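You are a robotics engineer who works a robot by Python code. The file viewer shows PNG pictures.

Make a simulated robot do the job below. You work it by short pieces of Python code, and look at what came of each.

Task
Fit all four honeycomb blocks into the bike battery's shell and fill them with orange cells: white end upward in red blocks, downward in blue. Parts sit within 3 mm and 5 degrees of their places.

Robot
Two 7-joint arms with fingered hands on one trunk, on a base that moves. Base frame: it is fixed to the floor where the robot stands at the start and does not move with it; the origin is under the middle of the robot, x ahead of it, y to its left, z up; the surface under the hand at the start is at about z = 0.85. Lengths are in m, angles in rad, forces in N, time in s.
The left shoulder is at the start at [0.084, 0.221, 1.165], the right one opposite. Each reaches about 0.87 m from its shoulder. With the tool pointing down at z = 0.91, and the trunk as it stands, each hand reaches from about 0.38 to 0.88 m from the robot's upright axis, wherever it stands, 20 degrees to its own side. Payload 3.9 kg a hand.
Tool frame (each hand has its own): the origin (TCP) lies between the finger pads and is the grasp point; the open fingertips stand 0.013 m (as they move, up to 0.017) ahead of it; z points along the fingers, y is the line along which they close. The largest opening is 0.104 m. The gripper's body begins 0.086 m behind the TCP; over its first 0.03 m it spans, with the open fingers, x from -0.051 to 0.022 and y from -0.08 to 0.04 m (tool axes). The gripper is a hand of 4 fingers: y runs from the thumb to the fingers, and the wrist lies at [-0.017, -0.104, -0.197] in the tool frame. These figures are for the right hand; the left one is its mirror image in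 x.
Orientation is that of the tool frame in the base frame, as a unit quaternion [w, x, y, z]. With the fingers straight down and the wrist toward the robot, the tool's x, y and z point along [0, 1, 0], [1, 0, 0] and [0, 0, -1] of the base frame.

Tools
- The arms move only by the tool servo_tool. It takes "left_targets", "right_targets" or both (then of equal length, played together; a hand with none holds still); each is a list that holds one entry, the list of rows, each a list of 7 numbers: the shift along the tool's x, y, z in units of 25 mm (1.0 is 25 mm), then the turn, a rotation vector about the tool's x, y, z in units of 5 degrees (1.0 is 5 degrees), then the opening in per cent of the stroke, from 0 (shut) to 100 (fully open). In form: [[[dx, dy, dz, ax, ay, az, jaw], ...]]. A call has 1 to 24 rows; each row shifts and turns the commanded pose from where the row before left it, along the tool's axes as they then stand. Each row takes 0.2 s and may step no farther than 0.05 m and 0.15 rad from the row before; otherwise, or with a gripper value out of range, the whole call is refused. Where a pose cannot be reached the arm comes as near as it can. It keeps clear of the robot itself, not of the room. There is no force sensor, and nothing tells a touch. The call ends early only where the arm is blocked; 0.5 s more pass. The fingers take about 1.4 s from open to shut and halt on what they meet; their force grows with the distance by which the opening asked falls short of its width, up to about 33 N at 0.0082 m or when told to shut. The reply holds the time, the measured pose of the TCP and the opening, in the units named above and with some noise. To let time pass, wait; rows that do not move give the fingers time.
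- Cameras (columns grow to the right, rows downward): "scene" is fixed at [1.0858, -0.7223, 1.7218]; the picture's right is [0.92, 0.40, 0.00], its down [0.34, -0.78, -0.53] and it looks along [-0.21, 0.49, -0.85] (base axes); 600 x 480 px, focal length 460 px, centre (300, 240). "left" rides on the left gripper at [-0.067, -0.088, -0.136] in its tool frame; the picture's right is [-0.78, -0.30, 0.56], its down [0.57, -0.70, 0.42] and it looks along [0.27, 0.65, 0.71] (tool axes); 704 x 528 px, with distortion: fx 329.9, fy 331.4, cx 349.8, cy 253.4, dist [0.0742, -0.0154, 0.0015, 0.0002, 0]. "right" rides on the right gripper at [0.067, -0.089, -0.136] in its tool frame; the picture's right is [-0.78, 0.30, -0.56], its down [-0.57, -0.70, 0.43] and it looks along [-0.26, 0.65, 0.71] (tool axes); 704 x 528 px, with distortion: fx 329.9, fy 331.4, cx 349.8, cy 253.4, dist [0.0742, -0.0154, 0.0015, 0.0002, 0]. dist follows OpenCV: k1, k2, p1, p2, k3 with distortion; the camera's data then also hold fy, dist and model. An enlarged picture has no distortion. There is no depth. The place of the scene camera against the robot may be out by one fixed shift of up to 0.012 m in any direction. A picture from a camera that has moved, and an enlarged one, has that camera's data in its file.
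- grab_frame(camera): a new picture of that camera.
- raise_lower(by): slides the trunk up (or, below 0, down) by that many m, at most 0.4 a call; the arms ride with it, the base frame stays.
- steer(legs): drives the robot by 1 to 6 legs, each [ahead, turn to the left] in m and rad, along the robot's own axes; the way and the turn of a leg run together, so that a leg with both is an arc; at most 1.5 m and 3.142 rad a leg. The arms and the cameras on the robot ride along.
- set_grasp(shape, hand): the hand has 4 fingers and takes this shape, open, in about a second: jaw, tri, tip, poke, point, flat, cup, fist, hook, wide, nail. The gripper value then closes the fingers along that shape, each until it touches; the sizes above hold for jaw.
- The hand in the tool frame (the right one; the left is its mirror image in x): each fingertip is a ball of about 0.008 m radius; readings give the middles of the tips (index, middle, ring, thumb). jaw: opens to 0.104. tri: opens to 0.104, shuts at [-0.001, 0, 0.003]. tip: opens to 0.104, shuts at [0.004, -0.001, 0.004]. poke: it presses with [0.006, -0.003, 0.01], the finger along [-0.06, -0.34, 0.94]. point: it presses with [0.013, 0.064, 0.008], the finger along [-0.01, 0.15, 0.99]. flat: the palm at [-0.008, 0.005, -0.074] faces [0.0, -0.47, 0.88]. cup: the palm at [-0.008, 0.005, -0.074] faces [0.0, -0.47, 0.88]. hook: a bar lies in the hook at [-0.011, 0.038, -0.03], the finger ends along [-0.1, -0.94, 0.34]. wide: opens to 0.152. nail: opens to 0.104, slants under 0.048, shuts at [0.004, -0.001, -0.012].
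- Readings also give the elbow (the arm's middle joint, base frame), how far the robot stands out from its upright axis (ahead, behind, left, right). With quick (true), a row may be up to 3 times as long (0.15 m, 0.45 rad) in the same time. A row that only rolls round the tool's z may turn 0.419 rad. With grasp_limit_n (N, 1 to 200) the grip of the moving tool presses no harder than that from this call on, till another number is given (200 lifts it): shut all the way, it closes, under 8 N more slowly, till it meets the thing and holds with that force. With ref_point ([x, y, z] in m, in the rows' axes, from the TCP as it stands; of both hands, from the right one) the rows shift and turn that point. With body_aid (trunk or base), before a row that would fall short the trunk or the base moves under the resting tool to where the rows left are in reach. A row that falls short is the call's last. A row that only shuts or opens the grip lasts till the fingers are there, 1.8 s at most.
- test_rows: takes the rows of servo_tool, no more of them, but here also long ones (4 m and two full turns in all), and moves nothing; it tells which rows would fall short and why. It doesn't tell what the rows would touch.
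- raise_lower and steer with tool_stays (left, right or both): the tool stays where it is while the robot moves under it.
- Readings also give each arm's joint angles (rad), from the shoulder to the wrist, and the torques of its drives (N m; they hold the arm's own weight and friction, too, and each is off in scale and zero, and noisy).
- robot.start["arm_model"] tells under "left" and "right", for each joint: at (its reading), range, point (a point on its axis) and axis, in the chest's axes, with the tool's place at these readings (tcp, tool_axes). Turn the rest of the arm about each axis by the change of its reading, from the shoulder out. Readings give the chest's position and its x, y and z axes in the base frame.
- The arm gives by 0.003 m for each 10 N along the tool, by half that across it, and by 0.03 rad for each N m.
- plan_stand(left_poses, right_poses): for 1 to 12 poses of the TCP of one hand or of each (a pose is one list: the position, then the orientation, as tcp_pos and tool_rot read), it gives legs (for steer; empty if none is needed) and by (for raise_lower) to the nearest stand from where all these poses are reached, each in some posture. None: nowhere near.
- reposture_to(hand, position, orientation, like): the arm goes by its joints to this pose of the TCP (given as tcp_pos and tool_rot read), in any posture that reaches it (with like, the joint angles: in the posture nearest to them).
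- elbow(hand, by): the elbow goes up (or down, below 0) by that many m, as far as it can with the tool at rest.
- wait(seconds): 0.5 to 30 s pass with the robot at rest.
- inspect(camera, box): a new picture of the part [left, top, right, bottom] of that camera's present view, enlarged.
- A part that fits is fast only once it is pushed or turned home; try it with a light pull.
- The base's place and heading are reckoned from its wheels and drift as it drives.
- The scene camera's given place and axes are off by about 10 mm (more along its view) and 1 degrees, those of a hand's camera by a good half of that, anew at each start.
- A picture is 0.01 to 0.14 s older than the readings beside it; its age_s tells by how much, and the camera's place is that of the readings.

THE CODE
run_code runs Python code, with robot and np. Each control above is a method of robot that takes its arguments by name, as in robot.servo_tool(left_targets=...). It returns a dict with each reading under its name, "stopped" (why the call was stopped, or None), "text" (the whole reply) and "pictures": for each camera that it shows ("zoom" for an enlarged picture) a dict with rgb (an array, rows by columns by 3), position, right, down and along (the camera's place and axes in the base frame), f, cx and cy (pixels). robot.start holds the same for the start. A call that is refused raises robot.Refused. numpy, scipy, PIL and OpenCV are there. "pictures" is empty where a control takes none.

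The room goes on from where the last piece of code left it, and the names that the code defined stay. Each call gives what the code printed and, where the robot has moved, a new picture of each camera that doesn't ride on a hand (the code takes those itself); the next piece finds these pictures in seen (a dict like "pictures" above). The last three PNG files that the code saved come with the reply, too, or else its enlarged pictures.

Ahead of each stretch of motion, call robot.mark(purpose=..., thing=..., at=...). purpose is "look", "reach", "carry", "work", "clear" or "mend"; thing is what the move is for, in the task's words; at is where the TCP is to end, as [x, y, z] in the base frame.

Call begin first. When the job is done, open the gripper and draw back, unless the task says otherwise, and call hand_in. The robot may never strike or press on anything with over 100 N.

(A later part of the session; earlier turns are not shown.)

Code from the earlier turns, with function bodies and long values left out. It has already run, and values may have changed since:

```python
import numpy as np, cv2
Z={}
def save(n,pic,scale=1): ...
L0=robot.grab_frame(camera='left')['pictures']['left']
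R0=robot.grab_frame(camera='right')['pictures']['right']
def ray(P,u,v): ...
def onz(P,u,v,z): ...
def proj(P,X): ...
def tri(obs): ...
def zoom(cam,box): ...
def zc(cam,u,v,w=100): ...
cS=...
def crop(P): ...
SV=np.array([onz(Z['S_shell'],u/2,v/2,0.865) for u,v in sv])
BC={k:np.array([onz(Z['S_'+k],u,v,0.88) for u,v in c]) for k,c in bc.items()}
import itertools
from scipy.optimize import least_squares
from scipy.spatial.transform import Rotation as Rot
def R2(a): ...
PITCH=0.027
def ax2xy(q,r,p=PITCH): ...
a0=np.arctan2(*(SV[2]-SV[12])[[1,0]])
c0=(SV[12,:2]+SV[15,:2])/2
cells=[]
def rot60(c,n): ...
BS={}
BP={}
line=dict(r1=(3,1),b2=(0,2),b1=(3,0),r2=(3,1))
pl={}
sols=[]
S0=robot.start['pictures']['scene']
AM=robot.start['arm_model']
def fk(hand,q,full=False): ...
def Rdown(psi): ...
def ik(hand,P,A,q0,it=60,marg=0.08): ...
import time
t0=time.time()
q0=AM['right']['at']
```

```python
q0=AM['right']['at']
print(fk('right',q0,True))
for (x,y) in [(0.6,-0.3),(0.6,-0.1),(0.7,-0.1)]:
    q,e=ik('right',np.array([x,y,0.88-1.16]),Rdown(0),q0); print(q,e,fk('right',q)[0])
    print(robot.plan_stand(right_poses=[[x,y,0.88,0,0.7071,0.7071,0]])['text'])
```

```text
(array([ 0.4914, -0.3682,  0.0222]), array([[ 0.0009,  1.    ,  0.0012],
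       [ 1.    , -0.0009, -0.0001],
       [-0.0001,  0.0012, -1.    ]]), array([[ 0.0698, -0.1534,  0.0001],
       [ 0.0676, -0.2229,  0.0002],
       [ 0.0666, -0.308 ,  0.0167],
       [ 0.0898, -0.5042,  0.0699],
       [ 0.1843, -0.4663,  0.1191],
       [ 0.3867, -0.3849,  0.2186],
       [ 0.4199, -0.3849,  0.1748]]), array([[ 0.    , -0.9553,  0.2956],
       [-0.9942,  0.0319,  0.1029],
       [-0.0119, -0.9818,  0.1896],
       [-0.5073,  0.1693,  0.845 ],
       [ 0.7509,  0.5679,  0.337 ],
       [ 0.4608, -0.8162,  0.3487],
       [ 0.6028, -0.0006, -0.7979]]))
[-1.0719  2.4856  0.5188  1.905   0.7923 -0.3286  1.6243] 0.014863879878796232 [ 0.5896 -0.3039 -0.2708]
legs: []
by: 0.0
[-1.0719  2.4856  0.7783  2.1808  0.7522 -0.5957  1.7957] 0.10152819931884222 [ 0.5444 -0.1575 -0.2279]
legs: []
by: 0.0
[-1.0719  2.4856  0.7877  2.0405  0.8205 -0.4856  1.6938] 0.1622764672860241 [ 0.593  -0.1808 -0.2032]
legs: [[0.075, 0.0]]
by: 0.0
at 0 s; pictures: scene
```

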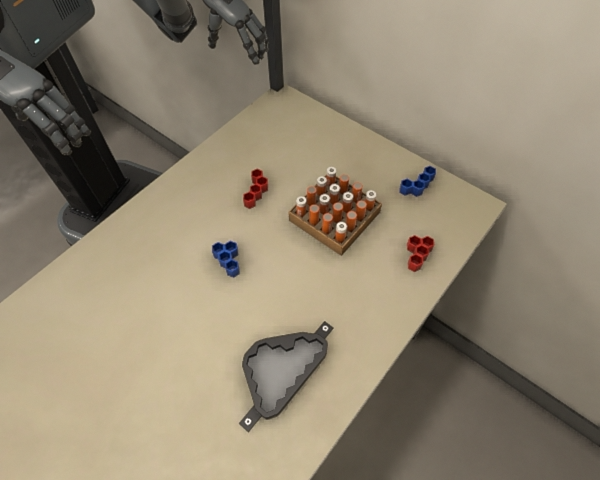

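```python
def _K(a): return np.array([[0,-a[2],a[1]],[a[2],0,-a[0]],[-a[1],a[0],0]])
MD={}
for h in AM:
    ax=np.array(AM[h]['axis']);ax/=np.linalg.norm(ax,axis=1)[:,None]
    MD[h]=dict(ax=ax,pt=np.array(AM[h]['point']),K=np.array([_K(a) for a in ax]),at=np.array(AM[h]['at']),rg=np.array(AM[h]['range']),tcp=np.array(AM[h]['tcp']),A=np.array(AM[h]['tool_axes']).T)
    MD[h]['K2']=MD[h]['K']@MD[h]['K']
def fkb(h,Q):
    m=MD[h];N=len(Q);Rm=np.tile(np.eye(3),(N,1,1));t=np.zeros((N,3));pts=np.zeros((N,7,3));axs=np.zeros((N,7,3))
    d=Q-m['at']
    for i in range(7):
        p=m['pt'][i];pts[:,i]=Rm@p+t;axs[:,i]=Rm@m['ax'][i]
        Ri=np.eye(3)+np.sin(d[:,i])[:,None,None]*m['K'][i]+(1-np.cos(d[:,i]))[:,None,None]*m['K2'][i]
        Rm=Rm@Ri;t=pts[:,i]-Rm@p
    return Rm@m['tcp']+t,Rm@m['A'],pts,axs
def ikb(h,P,A,Q,it=60,marg=0.05,center=0.05):
    rg=MD[h]['rg'];lo,hi=rg[:,0]+marg,rg[:,1]-marg;Q=np.clip(np.array(Q,float),lo,hi);mid=(lo+hi)/2;half=(hi-lo)/2
    for n in range(it):
        p,a,pts,axs=fkb(h,Q)
        e=np.concatenate([P-p,0.25*Rot.from_matrix(A@a.transpose(0,2,1)).as_rotvec()],1)
        J=np.concatenate([np.cross(axs,p[:,None]-pts),0.25*axs],2).transpose(0,2,1).copy()
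        for _ in range(2):
            Jp=J.transpose(0,2,1)@np.linalg.inv(J@J.transpose(0,2,1)+2e-4*np.eye(6))
            dq=(Jp@e[:,:,None])[:,:,0]
            if n<it-8:
                g=-center*((Q-mid)/half)**3*3
                dq+=g-(Jp@(J@g[:,:,None]))[:,:,0]
            bl=((Q<=lo+1e-6)&(dq<0))|((Q>=hi-1e-6)&(dq>0))
            J=J*(~bl)[:,None,:]
        dq*=np.minimum(1,0.3/(1e-9+np.abs(dq).max(1)))[:,None];Q=np.clip(Q+dq,lo,hi)
    return Q,np.linalg.norm(e,axis=1)
rng=np.random.default_rng(0)
def ikm(h,poses,ns=12,seeds=None):
    rg=MD[h]['rg']
    S=rng.uniform(rg[:,0]*.7,rg[:,1]*.7,(ns,7)) if seeds is None else np.array(seeds)
    ns=len(S)
    P=np.repeat([p for p,a in poses],ns,0);A=np.repeat([a for p,a in poses],ns,0)
    Q,e=ikb(h,P,A,np.tile(S,(len(poses),1)))
    Q=Q.reshape(-1,ns,7);e=e.reshape(-1,ns)
    mg=np.minimum(Q-rg[:,0],rg[:,1]-Q).min(2);sc=np.where(e<1e-3,mg,-e)
    b=sc.argmax(1);return Q[np.arange(len(b)),b],sc[np.arange(len(b)),b]
t0=time.time()
psis=list(range(-90,151,15));print(psis)
for (x,y) in [(0.45,0.1),(0.45,-0.2),(0.6,0.1),(0.6,-0.1),(0.6,-0.3),(0.7,0.1),(0.7,-0.1),(0.7,-0.3),(0.78,0),(0.78,-0.2)]:
    Q,s=ikm('right',[(np.array([x,y,0.88-1.16]),Rdown(p)) for p in psis])
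    print(x,y,np.round(s,2),np.round(Q[6],2))
print(time.time()-t0)
```

```text
[-90, -75, -60, -45, -30, -15, 0, 15, 30, 45, 60, 75, 90, 105, 120, 135, 150]
0.45 0.1 [0.27 0.35 0.44 0.53 0.63 0.73 0.74 0.67 0.65 0.67 0.45 0.49 0.56 0.86 0.96 0.8  0.64] [ 1.89  0.43 -1.77  1.78 -2.    1.18 -1.24]
0.45 -0.2 [-0.01  0.11  0.09  0.16  0.23  0.14  0.09  0.08  0.07  0.12  0.53  0.62  0.71  0.8   0.75  0.6   0.48] [-0.08  0.38 -0.34  2.43  0.05 -1.62  0.48]
0.6 0.1 [-0.01  0.14  0.37  0.49  0.31  0.44  0.59  0.75  0.88  0.91  0.93  0.9   0.81  0.67  0.26 -0.01 -0.03] [ 1.18  0.36 -1.28  1.56  0.57 -1.42  1.47]
0.6 -0.1 [0.35 0.45 0.56 0.66 0.78 0.8  0.8  0.78 0.61 0.65 0.73 0.95 0.97 0.76 0.57 0.38 0.22] [ 1.59  1.01 -1.7   1.69 -2.06  0.9  -1.86]
0.6 -0.3 [0.46 0.56 0.66 0.77 0.74 0.8  0.6  0.62 0.68 0.81 1.09 0.96 0.76 0.55 0.37 0.21 0.09] [ 0.28  0.65 -0.18  1.91  0.48 -1.4   0.43]
0.7 0.1 [-0.07 -0.05 -0.03 -0.01  0.36  0.47  0.61  0.67  0.71  0.72  0.62  0.38 -0.02 -0.05 -0.06 -0.09 -0.1 ] [ 1.62  0.21 -1.64  0.7  -1.81  0.92 -2.14]
0.7 -0.1 [ 0.24  0.47  0.63  0.76  0.86  0.9   0.94  0.97  1.03  1.1   1.05  0.83  0.6  -0.02 -0.03 -0.05 -0.06] [ 1.17  0.79 -1.3   1.54  0.78 -1.07  1.19]
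0.7 -0.3 [ 0.5   0.63  0.77  0.85  0.91  0.91  0.97  1.01  1.11  1.    0.75  0.55 -0.02 -0.03 -0.05 -0.06 -0.07] [ 0.82  1.05 -0.88  1.54  0.88 -0.98  0.73]
0.78 0 [-0.08 -0.06 -0.04 -0.03 -0.01  0.51  0.62  0.66  0.63 -0.   -0.03 -0.04 -0.06 -0.08 -0.11 -0.12 -0.14] [ 1.32  0.22 -1.19  0.73  0.81 -0.99  0.93]
0.78 -0.2 [-0.04 -0.02  0.39  0.63  0.72  0.84  0.95  0.99  0.9   0.54 -0.02 -0.04 -0.06 -0.08 -0.09 -0.11 -0.12] [ 1.    0.56 -0.77  1.06  0.69 -1.06  0.6 ]
4.453712701797485
at 0 s; pictures: none, as the robot has not moved
```

```python
def gam(P,g=0.6): return (255*(P['rgb']/255.)**g).astype(np.uint8)
Z['L_under']=zoom('left',[400,330,704,528]); save('a',gam(Z['L_under']),1.5)
Z['R_under']=zoom('right',[0,290,310,528]); save('b',gam(Z['R_under']),1.5)
Z['S_base']=zoom('scene',[20,100,200,260]); save('c',gam(Z['S_base']),1.5)
def ony(P,u,v,y):
    o,d=ray(P,u,v); return o+d*(y-o[1])/d[1]
print(ony(S0,37,41,0),ony(S0,62,40,0))
```

```text
[0.0214 0.     0.9748] [0.1185 0.     1.0041]
at 0 s; pictures: a.png, b.png, c.png
```

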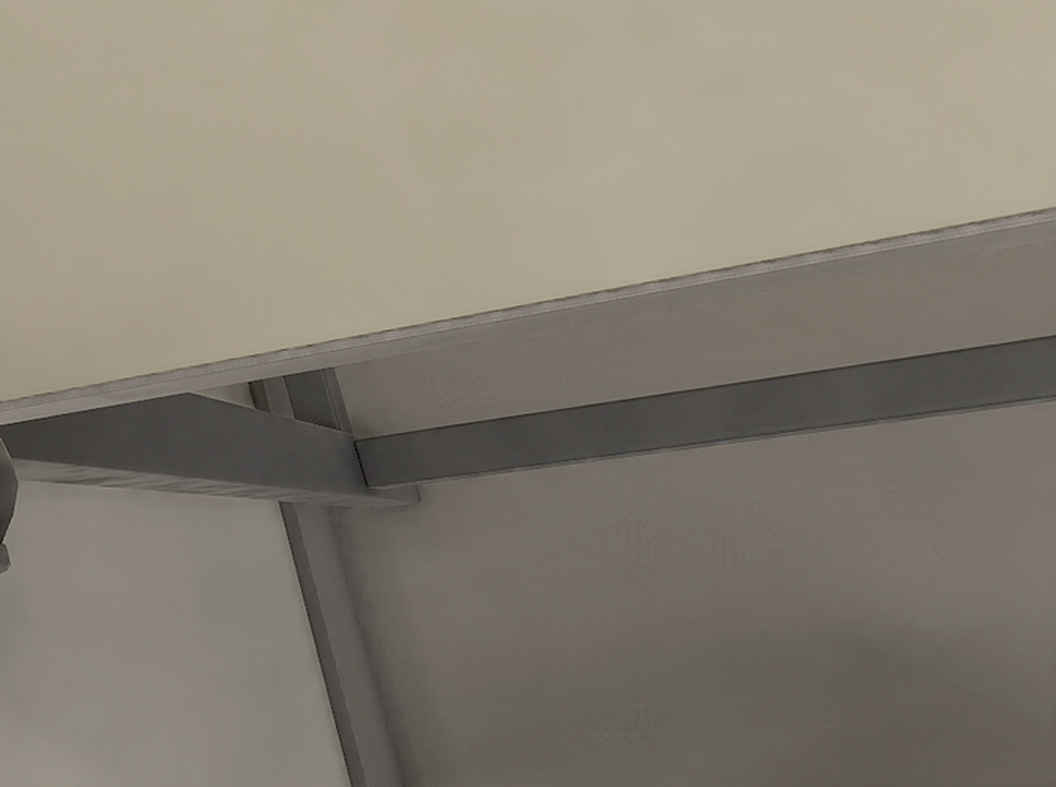

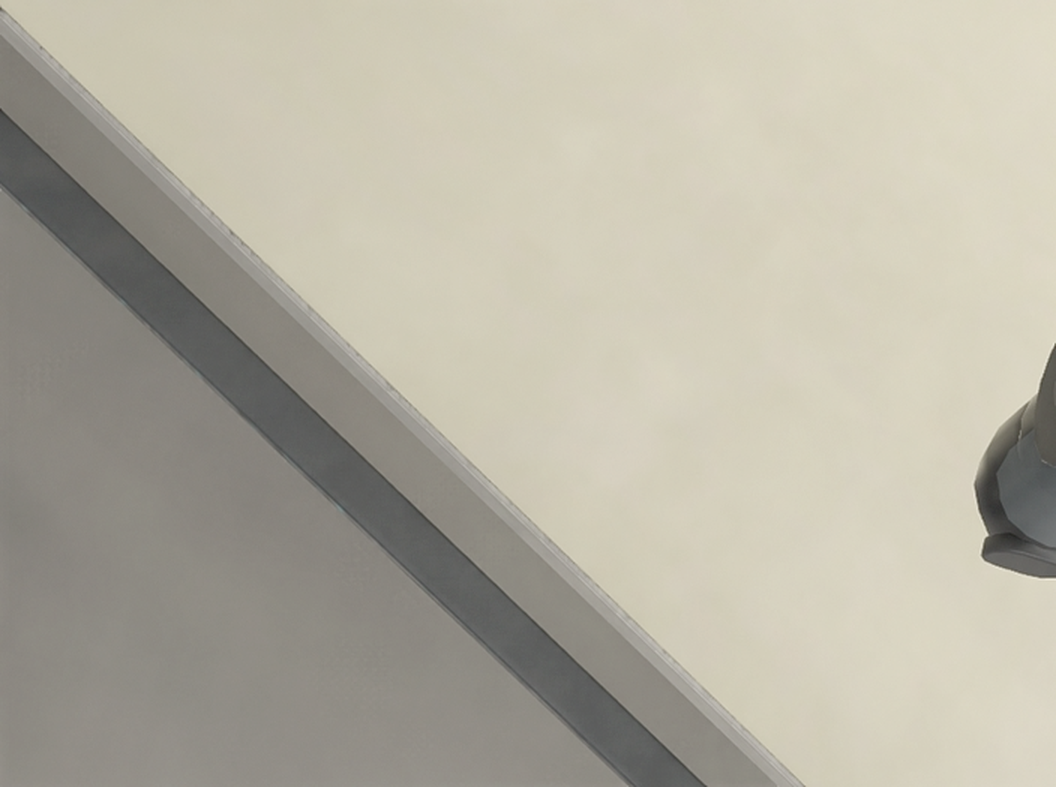

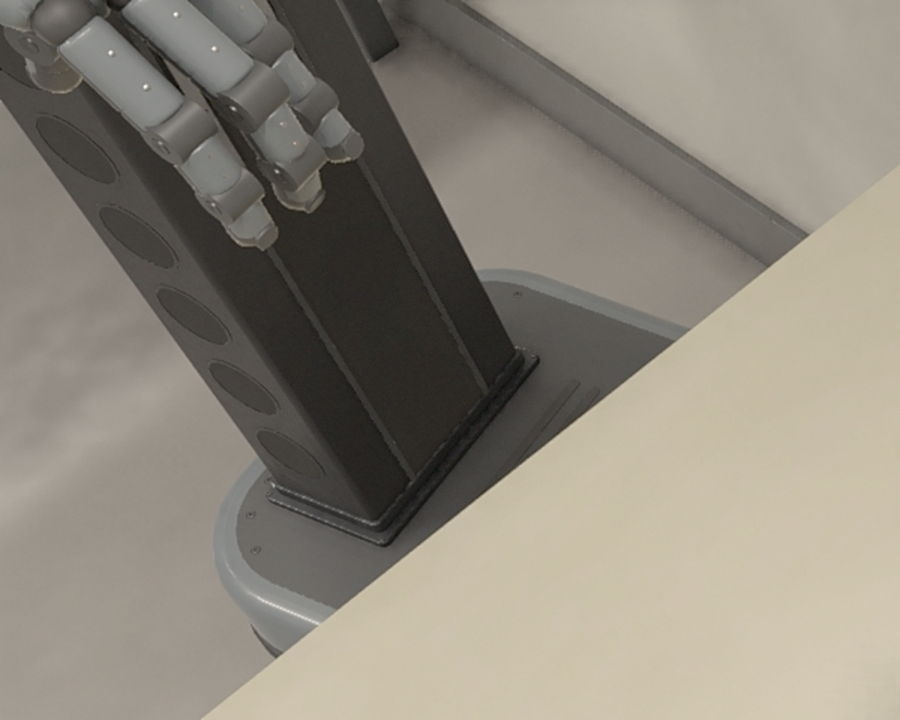

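```python
TH=np.radians(-15.3);un=np.array([np.cos(TH),np.sin(TH)]);wn=np.array([-np.sin(TH),np.cos(TH)])
def uw(X): return np.array([X[:2]@un,X[:2]@wn,*X[2:]])
P=Z['L_under']
print('foot',uw(onz(P,420/1.5,500/1.5,0)),uw(onz(P,418/1.5,485/1.5,0)))
for z in (0.1,0.15,0.2,0.25,0.3): print(z,'bar',uw(onz(P,367/1.5,487/1.5,z)),uw(onz(P,1050/1.5,400/1.5,z)),uw(onz(Z['R_under'],630/1.5,783/1.5,z)))
print('edge',uw(onz(P,1050/1.5,212/1.5,.85)),uw(onz(Z['R_under'],800/1.5,783/1.5,.85)))
print('skirt',uw(onz(P,400/1.5,780/1.5,0)),uw(onz(Z['S_base'],400/1.5,25/1.5,0)),uw(onz(Z['S_base'],765/1.5,265/1.5,0)))
for z in (0.15,0.2,0.25,0.3):
    print(z,[onz(Z['S_base'],u/1.5,v/1.5,z) for u,v in [(385,545),(538,358),(268,497),(215,540),(250,470),(500,270),(685,330),(320,625)]])
```

```text
foot [0.5204 0.3613 0.    ] [0.5307 0.3593 0.    ]
0.1 bar [0.5284 0.3766 0.1   ] [ 0.5272 -0.028   0.1   ] [ 0.5165 -0.5117  0.1   ]
0.15 bar [0.5257 0.3658 0.15  ] [ 0.5245 -0.0203  0.15  ] [ 0.5146 -0.4983  0.15  ]
0.2 bar [0.5229 0.3549 0.2   ] [ 0.5218 -0.0125  0.2   ] [ 0.5126 -0.4849  0.2   ]
0.25 bar [0.5202 0.3441 0.25  ] [ 0.5191 -0.0048  0.25  ] [ 0.5106 -0.4715  0.25  ]
0.3 bar [0.5174 0.3332 0.3   ] [0.5164 0.003  0.3   ] [ 0.5086 -0.4581  0.3   ]
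edge [0.5181 0.0721 0.85  ] [ 0.5159 -0.3575  0.85  ]
skirt [0.3468 0.4349 0.    ] [-0.82    0.4231  0.    ] [-0.1976  0.4313  0.    ]
0.15 [array([-0.1175, -0.0688,  0.15  ]), array([-0.1159,  0.1727,  0.15  ]), array([-0.251 , -0.0673,  0.15  ]), array([-0.2646, -0.1262,  0.15  ]), array([-0.2866, -0.0486,  0.15  ]), array([-0.2165,  0.2531,  0.15  ]), array([-0.0034,  0.2599,  0.15  ]), array([-0.1178, -0.1635,  0.15  ])]
0.2 [array([-0.0792, -0.0896,  0.2   ]), array([-0.0776,  0.1442,  0.2   ]), array([-0.2085, -0.0881,  0.2   ]), array([-0.2217, -0.1452,  0.2   ]), array([-0.2429, -0.07  ,  0.2   ]), array([-0.1751,  0.2221,  0.2   ]), array([0.0313, 0.2287, 0.2   ]), array([-0.0795, -0.1813,  0.2   ])]
0.25 [array([-0.0409, -0.1103,  0.25  ]), array([-0.0394,  0.1158,  0.25  ]), array([-0.1659, -0.109 ,  0.25  ]), array([-0.1787, -0.1641,  0.25  ]), array([-0.1992, -0.0915,  0.25  ]), array([-0.1337,  0.1911,  0.25  ]), array([0.0659, 0.1974, 0.25  ]), array([-0.0412, -0.1991,  0.25  ])]
0.3 [array([-0.0027, -0.1311,  0.3   ]), array([-0.0012,  0.0873,  0.3   ]), array([-0.1234, -0.1298,  0.3   ]), array([-0.1358, -0.1831,  0.3   ]), array([-0.1556, -0.1129,  0.3   ]), array([-0.0923,  0.1601,  0.3   ]), array([0.1006, 0.1662, 0.3   ]), array([-0.0029, -0.2169,  0.3   ])]
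at 0 s; pictures: none, as the robot has not moved
```

```python
def bw(k,q,r): return BP[k][:2]+R2(BP[k][2])@ax2xy(q,r)
def sw(q,r): return c0+R2(a0)@ax2xy(q,r)
def t2b(u,w): return un*u+wn*w
T=-15.3
def mk(xy,z,psit): return (np.array([xy[0],xy[1],z]),Rdown(psit+T))
G={}
G['r2a']=[mk(bw('r2',.5,0),.875,3),mk(sw(1.5,0),.88,-1)]
G['r2h']=[mk(bw('r2',-.5,.5),.875,-57),mk(sw(.5,.5),.88,-61)]
G['b2a']=[mk(bw('b2',.5,0),.875,0),mk(sw(3.5,0),.88,-1)]
G['b2h']=[mk(bw('b2',1,-.5),.875,60),mk(sw(3,.5),.88,59)]
G['b1h']=[mk(bw('b1',0,-.5),.875,-43),mk(sw(.5,1.5),.88,-61)]
G['r1a']=[mk(bw('r1',.5,0),.875,7),mk(sw(2.5,1.5),.88,-61)]
G['r1h']=[mk(bw('r1',.5,.5),.875,-53),mk(sw(3,1.5),.88,-121)]
G['tray']=[mk(onz(Z['tray'],*cS[k],0.924),z,-45) for k in [(0,0),(0,3),(3,0),(3,3)] for z in (0.92,1.0)]
G['shell']=[mk(sw(*k),z,-45) for k in [(0,0),(5,0),(0,3)] for z in (0.93,1.0)]
def inchest(poses,u,w,h,z):
    o=np.array([*t2b(u,w),z]);Rz=Rot.from_euler('z',h+T,degrees=True).as_matrix()
    return [(Rz.T@(p-o),Rz.T@a) for p,a in poses]
allp=sum(G.values(),[])
seeds=[AM['left']['at'],[0.8,0.9,-0.9,1.5,0.8,-1,0.7],[0.8,0.9,0.9,1.5,-0.8,-1,-0.7],[1.2,0.8,1.3,1.5,-0.8,-1,-1.2],[1.2,0.8,-1.3,1.5,0.8,-1,1.2],[0.3,1.0,0,1.5,0,-1,0]]
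for h,u in [(-30,0.208),(-45,0.205),(-60,0.212),(-75,0.232)]:
  for w in (-0.16,-0.08,0.0):
    for z in (1.16,):
        Q,s=ikm('left',inchest(allp,u,w,h,z),seeds=seeds)
        i=0;out=''
        for k in G: out+=f" {k}:{np.round(s[i:i+len(G[k])].min(),2)}"; i+=len(G[k])
        print(h,u,w,z,out)
print(Q)
```

```text
-30 0.208 -0.16 1.16  r2a:-0.02 r2h:-0.07 b2a:0.6 b2h:-0.02 b1h:0.34 r1a:0.19 r1h:-0.07 tray:0.53 shell:-0.0
-30 0.208 -0.08 1.16  r2a:-0.02 r2h:-0.05 b2a:0.54 b2h:-0.05 b1h:-0.02 r1a:0.06 r1h:-0.08 tray:0.47 shell:-0.03
-30 0.208 0.0 1.16  r2a:-0.05 r2h:-0.06 b2a:-0.03 b2h:-0.08 b1h:-0.05 r1a:-0.02 r1h:-0.1 tray:0.43 shell:-0.06
-45 0.205 -0.16 1.16  r2a:-0.0 r2h:-0.07 b2a:0.42 b2h:0.45 b1h:0.32 r1a:0.17 r1h:-0.04 tray:0.37 shell:0.94
-45 0.205 -0.08 1.16  r2a:0.79 r2h:-0.04 b2a:0.87 b2h:-0.01 b1h:0.27 r1a:0.08 r1h:-0.05 tray:0.4 shell:0.68
-45 0.205 0.0 1.16  r2a:-0.0 r2h:-0.03 b2a:0.76 b2h:-0.04 b1h:0.36 r1a:0.06 r1h:-0.07 tray:0.36 shell:-0.02
-60 0.212 -0.16 1.16  r2a:-0.0 r2h:-0.07 b2a:-0.01 b2h:0.59 b1h:0.35 r1a:0.26 r1h:-0.03 tray:0.37 shell:0.69
-60 0.212 -0.08 1.16  r2a:0.77 r2h:-0.04 b2a:0.81 b2h:0.54 b1h:0.37 r1a:0.08 r1h:-0.03 tray:0.37 shell:0.78
-60 0.212 0.0 1.16  r2a:0.88 r2h:-0.02 b2a:0.74 b2h:-0.0 b1h:0.24 r1a:-0.01 r1h:-0.04 tray:0.4 shell:0.87
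-75 0.232 -0.16 1.16  r2a:-0.01 r2h:-0.07 b2a:-0.03 b2h:0.56 b1h:0.46 r1a:0.41 r1h:-0.01 tray:0.28 shell:0.49
-75 0.232 -0.08 1.16  r2a:0.78 r2h:-0.04 b2a:0.54 b2h:0.58 b1h:0.35 r1a:0.18 r1h:-0.0 tray:0.35 shell:0.56
-75 0.232 0.0 1.16  r2a:0.81 r2h:-0.02 b2a:0.64 b2h:0.5 b1h:0.29 r1a:-0.0 r1h:-0.01 tray:0.45 shell:0.64
[[-0.2521  0.8818  1.2541  1.0631  0.4467 -1.1957  0.084 ]
 [ 0.1165  1.6005 -0.4906  1.3702  0.9926 -0.9981  1.4189]
 [-0.3325  1.3987  0.9148  0.2402  1.5778 -1.3235 -1.2794]
 [-0.0073  1.4266 -0.029   1.1747  1.5692 -0.8453 -0.1962]
 [-0.4087  1.924  -1.7974  1.3146  1.7109  0.7618  1.4174]
 [ 0.8601  0.4189  1.388   1.1977 -0.7536 -1.1741  0.0402]
 [ 0.1794  0.7895  1.8508  1.1547 -0.6947 -1.3021  0.5062]
 [ 0.9084  0.5721  1.2376  0.6955 -1.2397 -1.5058  1.3965]
 [ 1.5258  0.2476  2.0714  2.2185 -0.7556 -1.5118 -1.7013]
 [-0.2161  1.6895 -0.1622  1.3348  1.8812 -0.603  -0.1493]
 [ 2.5323  1.2094  1.6711  2.4633 -0.7939 -0.8458 -2.3946]
 [-0.1701  1.0072  0.6038  1.4033  1.1138 -1.2012 -0.287 ]
 [ 2.1805  1.3566  1.829   2.1409 -1.449  -1.3352 -2.7261]
 [ 0.6237  1.2826  0.0244  0.3347  1.5514 -1.6829 -1.7243]
 [ 2.0628  1.5223  1.7721  1.5754 -1.5013 -1.4061 -2.2144]
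 [ 2.1358  1.3998  1.555   1.6011 -1.5316 -1.5501 -2.1069]
 [ 1.9168  1.1742  1.9362  1.8412 -1.3393 -1.3873 -2.1683]
 [ 2.0982  1.0694  1.6953  1.8592 -1.4794 -1.4453 -2.0425]
 [-0.6421  0.5977  1.4747  1.6272  1.1915 -1.5617 -0.612 ]
 [ 1.955   1.5388  1.7585  1.1632 -1.496  -1.4859 -1.8161]
 [-0.5619  0.5744  1.2913  1.8384  1.0778 -1.5146 -0.3672]
 [ 1.8414  1.1984  1.8393  1.4363 -1.3697 -1.4643 -1.7725]
 [ 0.1018  1.5889 -0.2524  1.244   1.4572 -0.8046  0.3029]
 [ 0.1158  1.6765 -0.1674  1.2451  1.5274 -0.9242  0.2722]
 [-0.1888  1.0432  0.7214  1.3943  0.9758 -1.2684 -0.0624]
 [-0.2057  1.1704  0.7757  1.4017  1.0574 -1.3634 -0.0193]
 [-0.1846  1.0353  0.522   1.6534  0.8744 -1.265   0.2767]
 [-0.2084  1.1892  0.5889  1.6666  1.0059 -1.3421  0.3213]]
at 0 s; pictures: none, as the robot has not moved
```

```python
ST={'r':robot.start}
def upd(r):
    ST['r']=r
    if r.get('stopped'): print('STOPPED',r['stopped'])
    return r
def q2R(q): return Rot.from_quat([q[1],q[2],q[3],q[0]]).as_matrix()
def R2q(Rm):
    q=Rot.from_matrix(Rm).as_quat(); return [float(q[3]),float(q[0]),float(q[1]),float(q[2])]
def pose(h='left',r=None):
    r=r or ST['r']; return np.array(r[h+'_tcp_pos'],float),q2R(r[h+'_tool_rot'])
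g=bw('r1',.5,0)
robot.mark(purpose='reach',thing='red honeycomb block',at=[float(g[0]),float(g[1]),0.875])
r=upd(robot.set_grasp(shape='tip',hand='left')); print(r['text'])
r=robot.grab_frame(camera='left'); print(r.keys()); save('a',gam(r['pictures']['left']),1.5)
save('b',gam(zoom('scene',[170,0,290,96])),1.5)
```

```text
t: 0.9
left_tcp_pos: [0.5762, 0.0795, 1.0523]
left_tool_rot: [-0.001, 0.707, 0.707, 0.0]
left_grip_width: 0.0982
left_shape: tip
left_fingertips: [[-0.0115, 0.0579, 0.0034], [0.0121, -0.0041, -0.0408], [0.0306, -0.0082, -0.0496], [0.0004, -0.0595, 0.0006]]
left_joint angles: [0.771, 0.154, -0.353, 1.95, 0.134, -2.007, 0.611]
left_joint torques: [19.44, -0.65, 3.88, 3.01, -1.18, 0.46, 0.08]
left_elbow: [0.3024, 0.2269, 0.9733]
right_tcp_pos: [0.4906, -0.368, 1.182]
right_tool_rot: [0.001, 0.708, 0.707, 0.001]
right_grip_width: 0.1036
right_shape: jaw
right_fingertips: [[0.0118, 0.0585, 0.003], [-0.0106, 0.0601, 0.0045], [-0.0345, 0.0591, 0.0005], [-0.0004, -0.0602, 0.0011]]
right_joint angles: [-0.108, 1.761, 0.639, 2.098, 1.648, -1.386, 0.616]
right_joint torques: [8.39, 10.6, 7.27, -3.67, -1.19, 0.74, 0.01]
right_elbow: [0.0884, -0.504, 1.2312]
trunk travel left (down, up): [-0.613, 0.327]
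robot x, y, heading: [-0.0003, -0.0, 0.001]
stands out: [0.644, 0.235, 0.295, 0.578]
chest position: [-0.0011, 0.0009, 1.1598]
chest axes: [[1.0, 0.0, -0.0001], [0.0, 1.0, 0.0001], [0.0001, -0.0001, 1.0]]
dict_keys(['stopped', 'text', 'taken', 'pictures'])
at 1 s; pictures: scene, a.png, b.png
```

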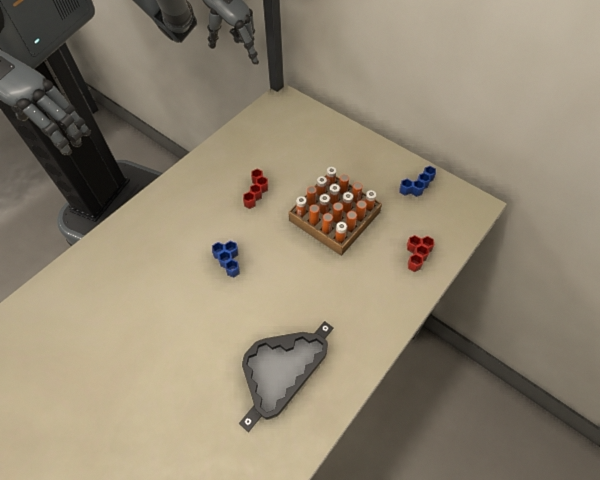

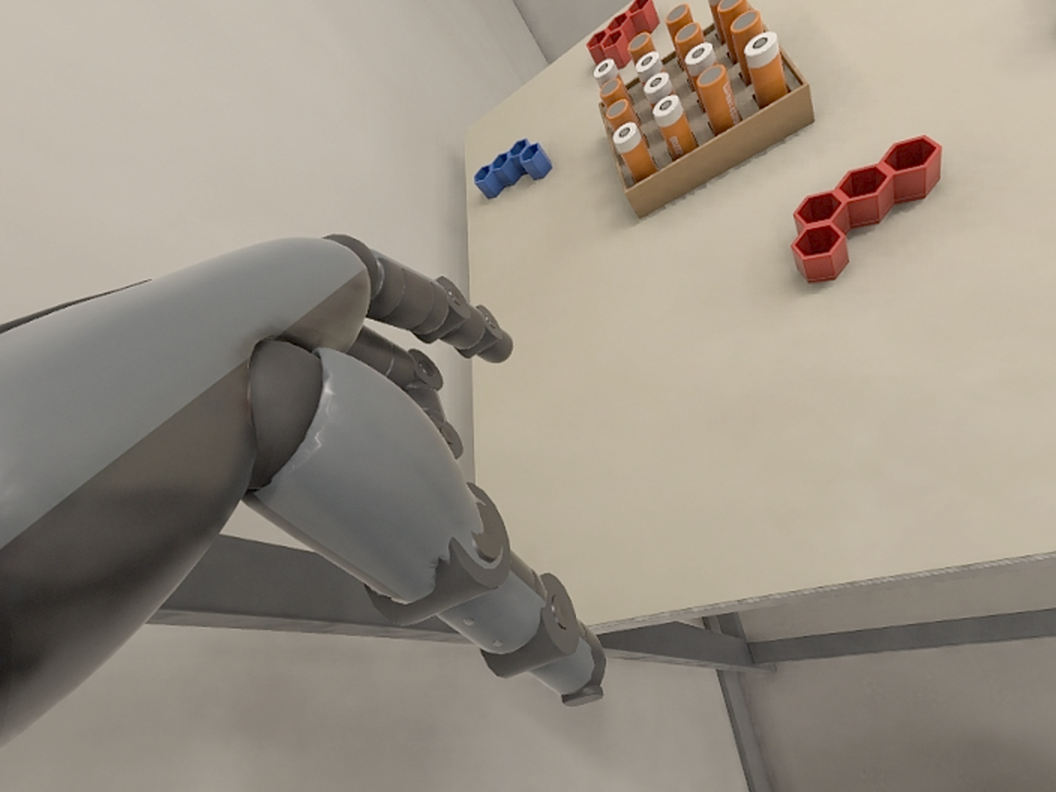

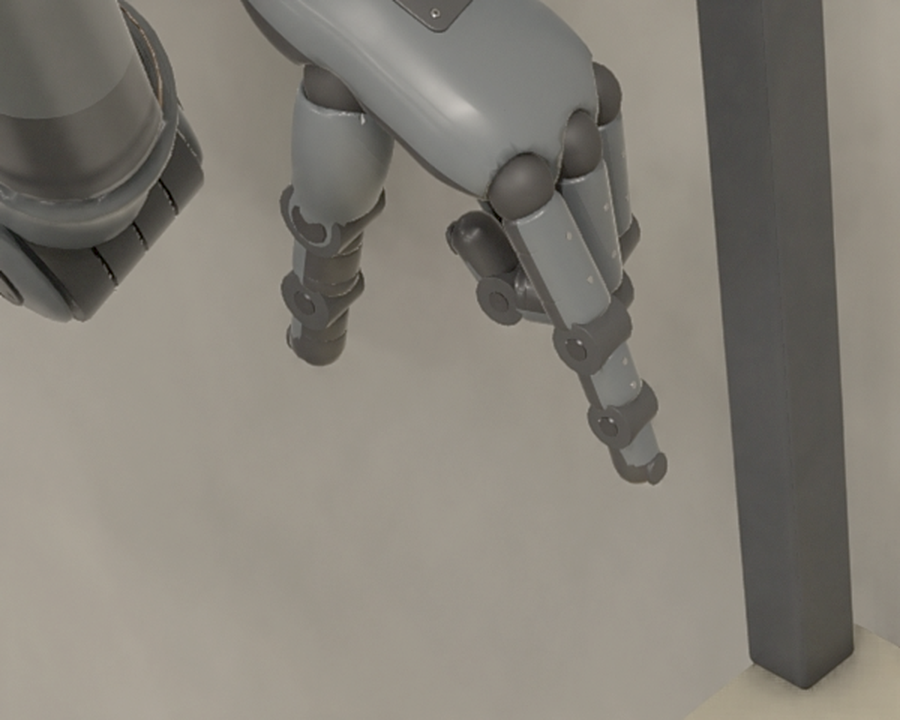

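```python
robot.mark(purpose='reach',thing='red honeycomb block',at=[float(g[0]),float(g[1]),0.875])
r=upd(robot.steer(legs=[[0.122,-0.657]])); print(r['text'])
L1=robot.grab_frame(camera='left')['pictures']['left']; R1=robot.grab_frame(camera='right')['pictures']['right']
save('a',gam(L1)); save('b',gam(R1))
```

```text
t: 3.5
left_tcp_pos: [0.6254, -0.319, 1.0509]
left_tool_rot: [0.0, 0.893, 0.451, 0.0]
left_grip_width: 0.098
left_shape: tip
left_fingertips: [[-0.0115, 0.0579, 0.0034], [0.0111, -0.0045, -0.0466], [0.0301, -0.0073, -0.0536], [0.0004, -0.0595, 0.0006]]
left_joint angles: [0.77, 0.154, -0.353, 1.948, 0.134, -2.005, 0.611]
left_joint torques: [19.42, -0.82, 3.26, 3.57, -1.27, 0.36, 0.14]
left_elbow: [0.4926, -0.0379, 0.9693]
right_tcp_pos: [0.2911, -0.6269, 1.1816]
right_tool_rot: [0.0, 0.894, 0.449, 0.0]
right_grip_width: 0.1036
right_shape: jaw
right_fingertips: [[0.0118, 0.0585, 0.003], [-0.0106, 0.0601, 0.0045], [-0.0343, 0.0594, -0.0001], [-0.0004, -0.0602, 0.0011]]
right_joint angles: [-0.106, 1.761, 0.637, 2.096, 1.648, -1.386, 0.616]
right_joint torques: [8.27, 10.29, 7.34, -3.74, -1.12, 0.74, -0.03]
right_elbow: [-0.1113, -0.4966, 1.2301]
trunk travel left (down, up): [-0.613, 0.327]
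robot x, y, heading: [0.116, -0.0399, -0.636]
stands out: [0.645, 0.242, 0.294, 0.578]
chest position: [0.1154, -0.0386, 1.1597]
chest axes: [[0.8039, -0.5948, -0.0005], [0.5948, 0.8039, 0.0006], [0.0, -0.0008, 1.0]]
at 3 s; pictures: scene, a.png, b.png
```

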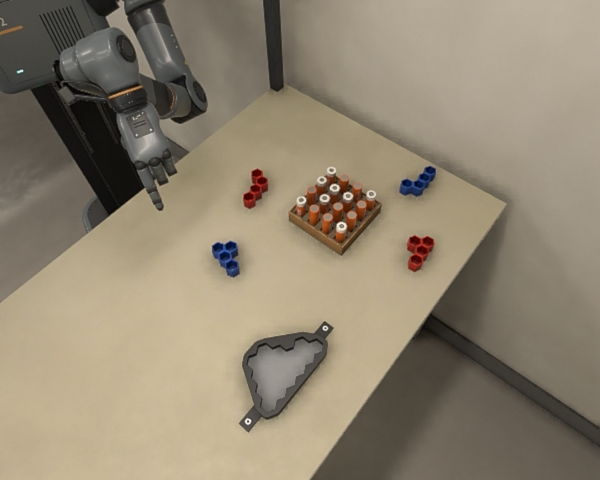

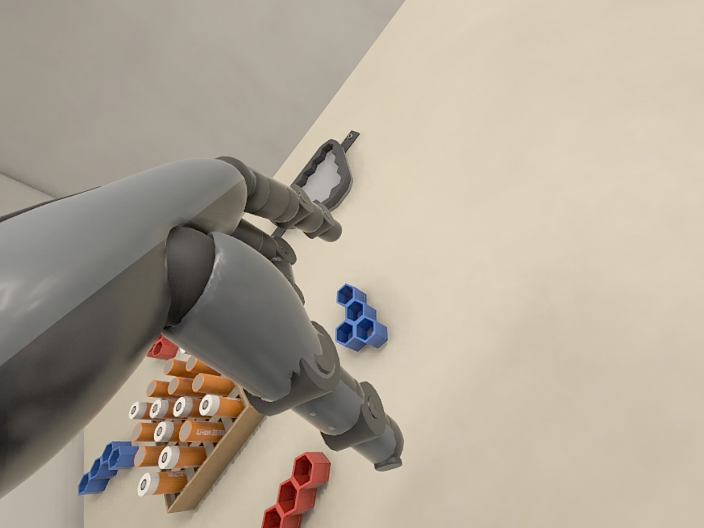

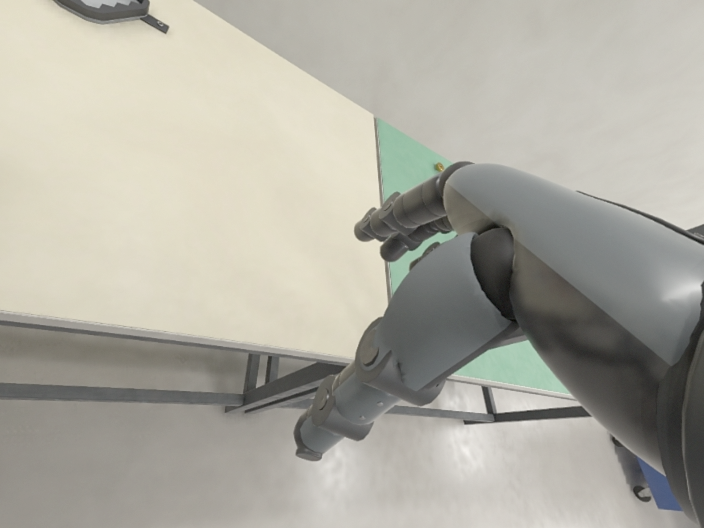

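```python
from scipy.ndimage import map_coordinates, gaussian_filter
def hexv(c,a,af):  # vertices of a hex, across flats af, flat normals at a+60k
    return np.array([c+af/np.sqrt(3)*np.array([np.cos(a+np.pi/6+k*np.pi/3),np.sin(a+np.pi/6+k*np.pi/3)]) for k in range(6)])
NB=[(1,0),(0,1),(-1,1),(-1,0),(0,-1),(1,-1)]
def hex_edges(cs,af,outer_only=False,n=7,pitch=None,span=0.32):
    pts=[];nr=[]
    for c in cs:
        C=ax2xy(*c,p=pitch or PITCH)
        for k in range(6):
            if outer_only and (c[0]+NB[k][0],c[1]+NB[k][1]) in cs: continue
            nn=np.array([np.cos(k*np.pi/3),np.sin(k*np.pi/3)]);t=np.array([-nn[1],nn[0]])
            for s in np.linspace(-span,span,n): pts.append(C+nn*af/2+t*s*af/np.sqrt(3));nr.append(nn)
    return np.array(pts),np.array(nr)
def place(pts,p,z): return np.c_[pts@R2(p[2]).T+p[:2],np.full(len(pts),z)]
def samp(im,uv): return map_coordinates(im,[uv[...,1]-0.5,uv[...,0]-0.5],order=1,mode='constant',cval=np.nan)
def imnormal(P,X,N):
    Tn=np.c_[-N[:,1],N[:,0],np.zeros(len(N))]
    uv=proj(P,X);t=proj(P,X+Tn*1e-4)-uv;t/=np.linalg.norm(t,axis=1)[:,None]
    n=np.c_[-t[:,1],t[:,0]];o=proj(P,X+np.c_[N,np.zeros(len(N))]*1e-4)-uv
    sc=(n*o).sum(1)/1e-4
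    return uv,n*np.sign(sc)[:,None],np.abs(sc)
def snap(im,uv,n,pol,rad,thr):
    s=np.arange(-rad,rad+.01,0.25)
    a=uv[:,None]+n[:,None]*s[None,:,None]
    gr=(samp(im,a+n[:,None]*.75)-samp(im,a-n[:,None]*.75))*np.asarray(pol).reshape(-1,1)
    gr=np.nan_to_num(gr,nan=-1);i=gr.argmax(1);m=gr.max(1)
    w=np.clip(gr-0.5*m[:,None],0,None)*(np.abs(s[None]-s[i][:,None])<=2)
    off=(w*s).sum(1)/(w.sum(1)+1e-9)
    return off,(m>thr)&(i>0)&(i<len(s)-1)
def fitplanar(P,im,model,p0,z,polf,coarse=0.012,thr=6,free=None,angs=(0,),rads=(4,3,2.5)):
    p=np.array(p0,float);free=free or list(range(len(p)))
    def XN(p):
        pts,nr=model(p);return place(pts,p,z),nr@R2(p[2]).T
    if coarse:
        ims=gaussian_filter(im,1.5);best=None
        for da in angs:
            pp=p.copy();pp[2]+=da
            X,N=XN(pp);uv,n,sc=imnormal(P,X,N);pol=polf(P,X,N)
            Jx=(proj(P,X+[1e-3,0,0])-uv)/1e-3;Jy=(proj(P,X+[0,1e-3,0])-uv)/1e-3
            d=np.arange(-coarse,coarse+1e-9,0.0005);D=np.array(np.meshgrid(d,d)).reshape(2,-1).T
            U=uv[None]+D[:,0,None,None]*Jx+D[:,1,None,None]*Jy
            gr=np.nan_to_num((samp(ims,U+n*1.5)-samp(ims,U-n*1.5))*pol)
            s=np.clip(gr,-10,20).sum(1);i=s.argmax()
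            if best is None or s[i]>best[0]: pp[:2]+=D[i];best=(s[i],pp)
        p=best[1]
    im1=gaussian_filter(im,0.7)
    for rad in rads:
        X,N=XN(p);uv,n,sc=imnormal(P,X,N);off,ok=snap(im1,uv,n,polf(P,X,N),rad,thr);E=uv+n*off[:,None]
        def res(x):
            q=p.copy();q[free]=x;return ((proj(P,XN(q)[0])-E)*n).sum(1)[ok]
        s=least_squares(res,p[free],loss='cauchy',f_scale=0.6,x_scale=1e-3);p[free]=s.x
    inl=np.abs(s.fun)<1.2
    okk=ok.copy();okk[ok]=inl
    return p,dict(E=E,n=n,ok=okk,frac=okk.mean(),rms=np.sqrt((s.fun[inl]**2).mean()),uv=proj(P,XN(p)[0]))
def chan(P,k):
    a=P['rgb'].astype(float);return a[...,0] if k[0]=='r' else a[...,2] if k[0]=='b' else a.mean(2)
AFI=0.0228
def fitblock(P,k,p0,z,coarse=0.012,**kw):
    return fitplanar(P,chan(P,k),lambda p:hex_edges(BS[k],p[3],pitch=p[4]),[*p0[:3],AFI,PITCH],z,lambda P,X,N:np.ones(len(X)),coarse,**kw)
def shellpol(P,X,N):
    v=np.array(P['position'])[:2]-X[:,:2]
    return np.where((v*N).sum(1)<-0.03*(P['position'][2]-X[:,2]),1.,-1.)
def fitshell(P,p0,z,coarse=0.012,**kw):
    return fitplanar(P,chan(P,'g'),lambda p:hex_edges(cells,p[3],True,pitch=p[4]),[*p0[:3],0.028,PITCH],z,shellpol,coarse,**kw)
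def draw(P,sets,scale=2,g=0.7):
    im=cv2.resize(gam(P,g),None,fx=scale,fy=scale,interpolation=cv2.INTER_CUBIC)
    for uv,col in sets:
        for u,v in uv:
            if np.isfinite(u+v) and abs(u)+abs(v)<1e4: cv2.circle(im,(int(u*scale*8-4),int(v*scale*8-4)),9,col,-1,cv2.LINE_AA,3)
    return im
def zat(cam,X,w,Pref=None):
    Pref=Pref or robot.grab_frame(camera=cam)['pictures'][cam]
    u,v=proj(Pref,X)[0];W,H=(600,480) if cam=='scene' else (704,528);h=w*H/W
    u=np.clip(u,w/2,W-w/2);v=np.clip(v,h/2,H-h/2)
    return zoom(cam,[u-w/2,v-h/2,u+w/2,v+h/2])
Z['L1_b1']=zat('left',[*BP['b1'][:2],.87],120,L1);Z['L1_r1']=zat('left',[*BP['r1'][:2],.87],120,L1)
Z['L1_tray']=zoom('left',[110,370,270,520]);Z['L1_shell']=zoom('left',[260,120,400,240]);Z['L1_b2']=zat('left',[*BP['b2'][:2],.87],120,L1)
Z['S_shell6']=zc('scene',286,376,100)
ims=[]
for n in ['S_r1','S_b1','S_r2','S_b2','L_r1','R_r1','R_b1','L_b2','L1_b1','L1_r1']:
    k=n[-2:];p,inf=fitblock(Z[n],k,BP[k],0.878,0.018,angs=(-.04,0,.04));print(n,p,np.degrees(p[2]).round(2),round(inf['frac'],2),round(inf['rms'],2))
    ims.append(draw(Z[n],[(inf['uv'],(0,255,0))],1)[:480,:600])
save('a',np.vstack([np.hstack(ims[:2]),np.hstack(ims[2:4])]));save('b',np.vstack([np.hstack(ims[4:7]),np.hstack(ims[7:10])]))
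p,inf=fitshell(Z['S_shell6'],[*c0,a0],0.865);print(p,np.degrees(p[2]),inf['frac'],inf['rms'])
save('c',draw(Z['S_shell6'],[(inf['uv'],(0,255,0))],2))
```

```text
S_r1 [ 0.7253 -0.1489  1.4355  0.0219  0.027 ] 82.25 1.0 0.22
S_b1 [ 0.7463 -0.3379  2.6296  0.022   0.027 ] 150.66 1.0 0.19
S_r2 [ 1.1265 -0.1579  1.377   0.0222  0.0272] 78.9 0.98 0.21
S_b2 [ 1.0778  0.0404 -1.8174  0.022   0.0273] -104.13 1.0 0.25
L_r1 [ 0.7343 -0.1462  1.4456  0.0222  0.0272] 82.83 1.0 0.2
R_r1 [ 0.7278 -0.1505  1.4403  0.0218  0.0268] 82.52 1.0 0.23
R_b1 [ 0.7495 -0.3375  2.634   0.0217  0.0266] 150.92 1.0 0.28
L_b2 [ 1.0904  0.045  -1.8154  0.0222  0.0275] -104.02 1.0 0.2
L1_b1 [ 0.7614 -0.331   2.6515  0.0223  0.0274] 151.92 0.99 0.17
L1_r1 [ 0.7362 -0.14    1.4557  0.0223  0.0275] 83.41 0.65 0.14
[ 0.9581 -0.5697  1.2934  0.0278  0.0273] 74.10542662880364 0.9866071428571429 0.3932114156887857
at 3 s; pictures: a.png, b.png, c.png
```

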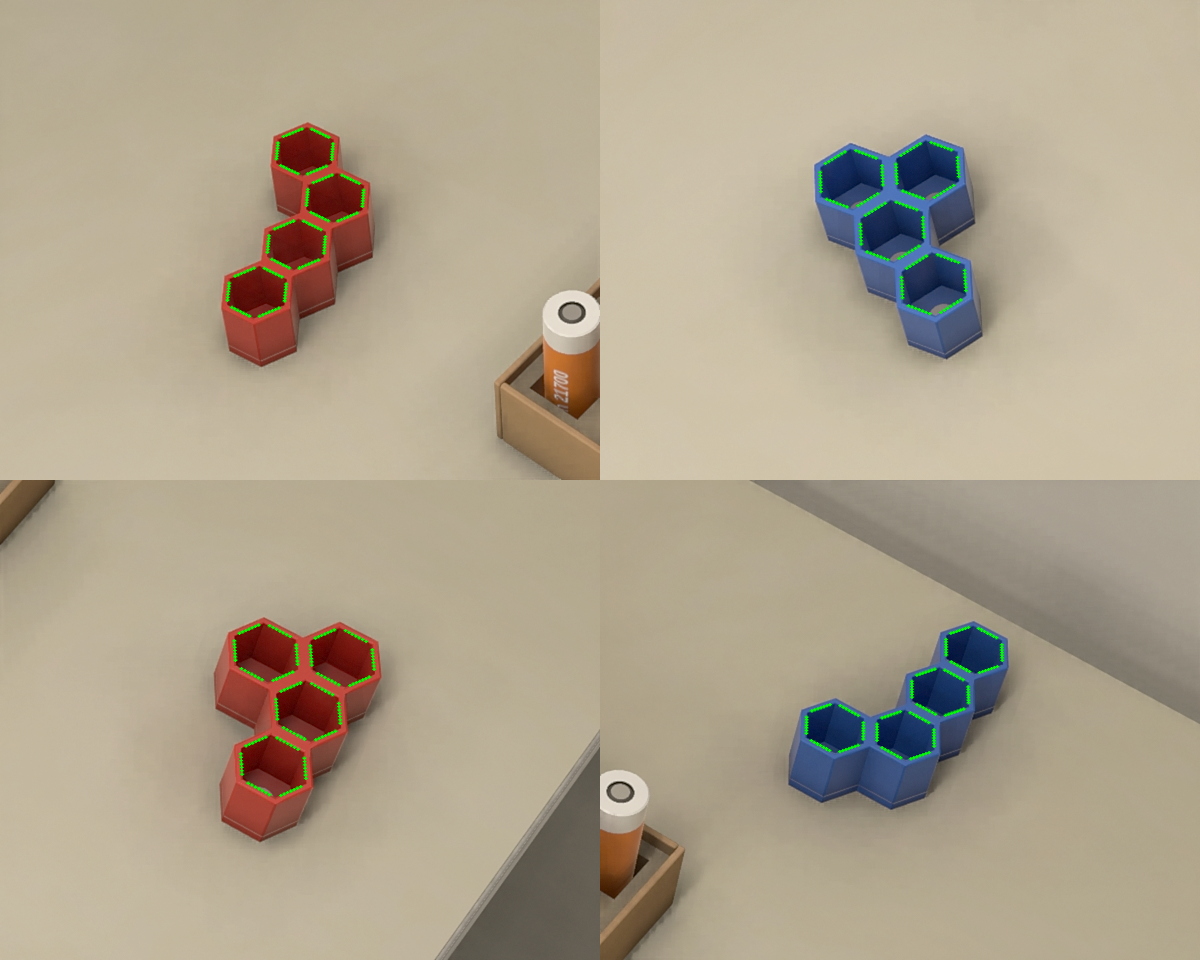

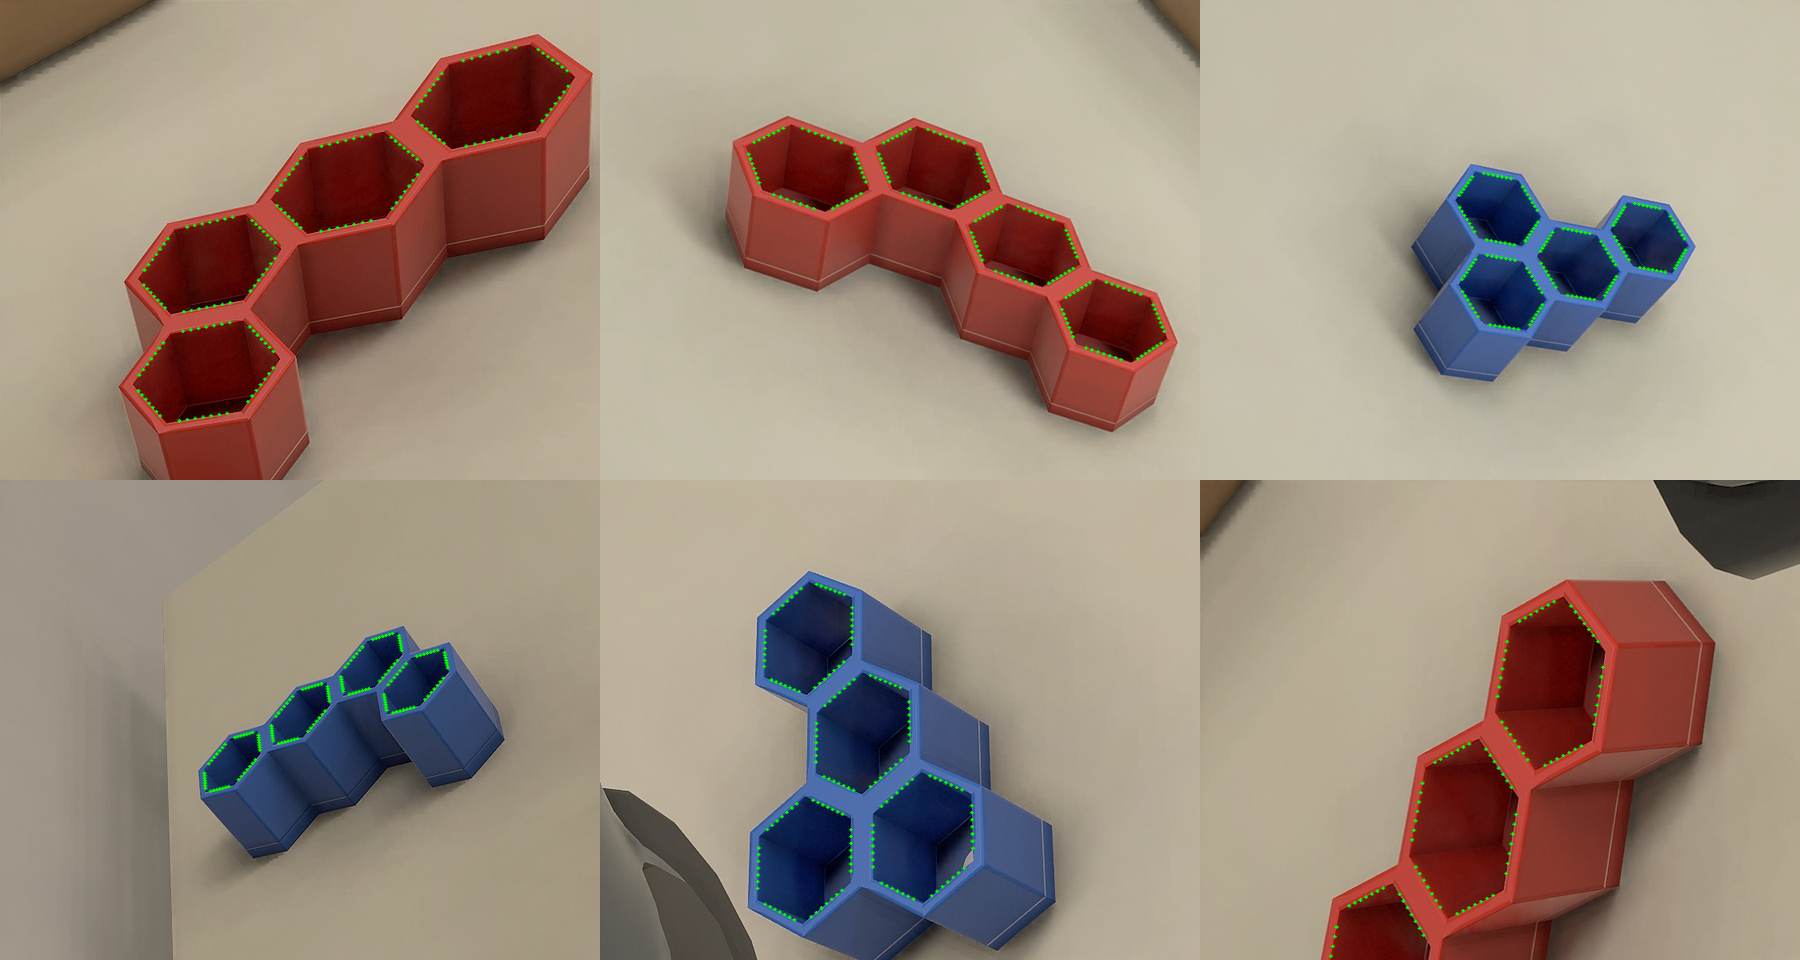

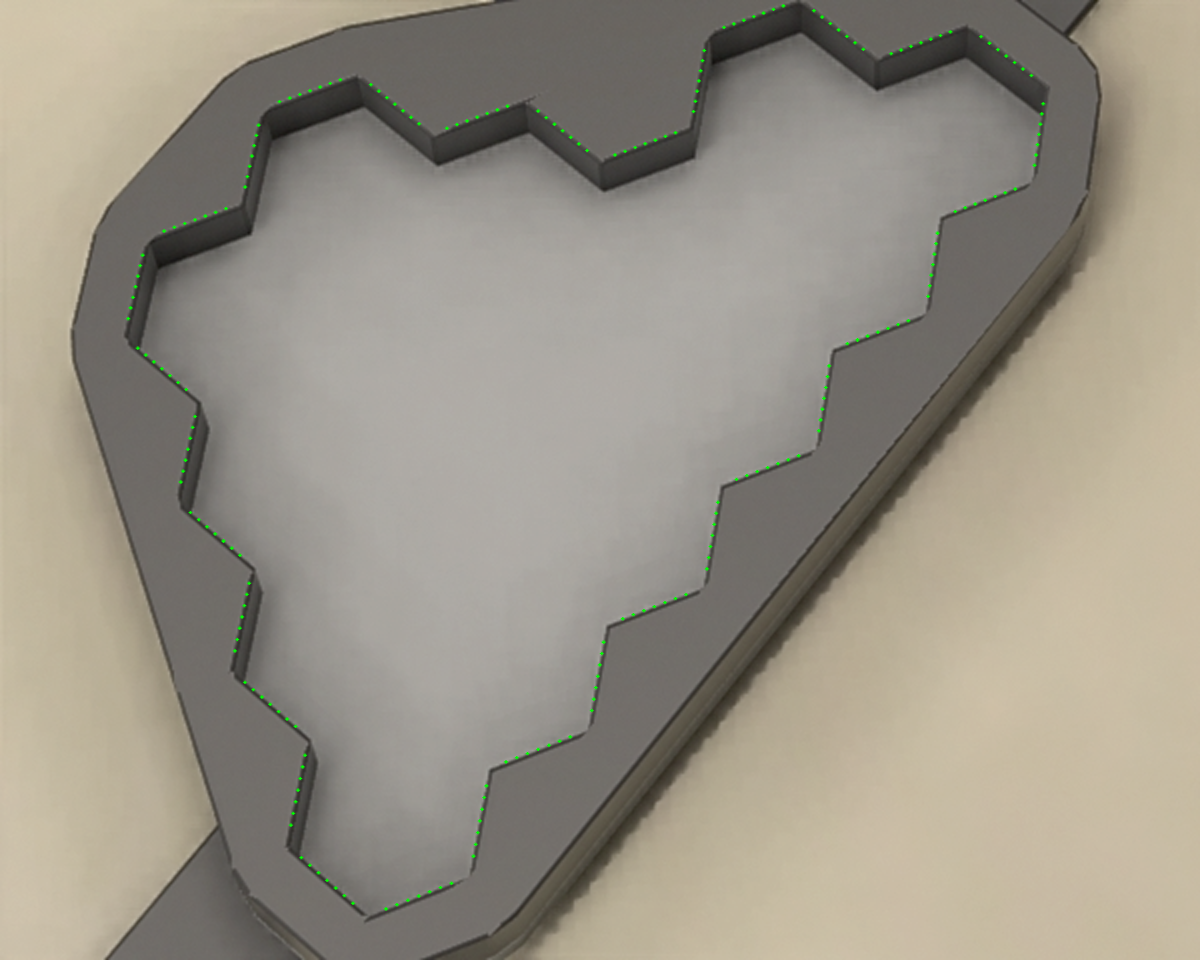

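```python
Z['S_tray6']=zc('scene',336,205,100)
save('a',Z['S_tray6'],2);save('b',gam(Z['L1_tray'],.8),2);save('c',gam(Z['L1_shell']),1.5)
```

```text
at 3 s; pictures: a.png, b.png, c.png
```

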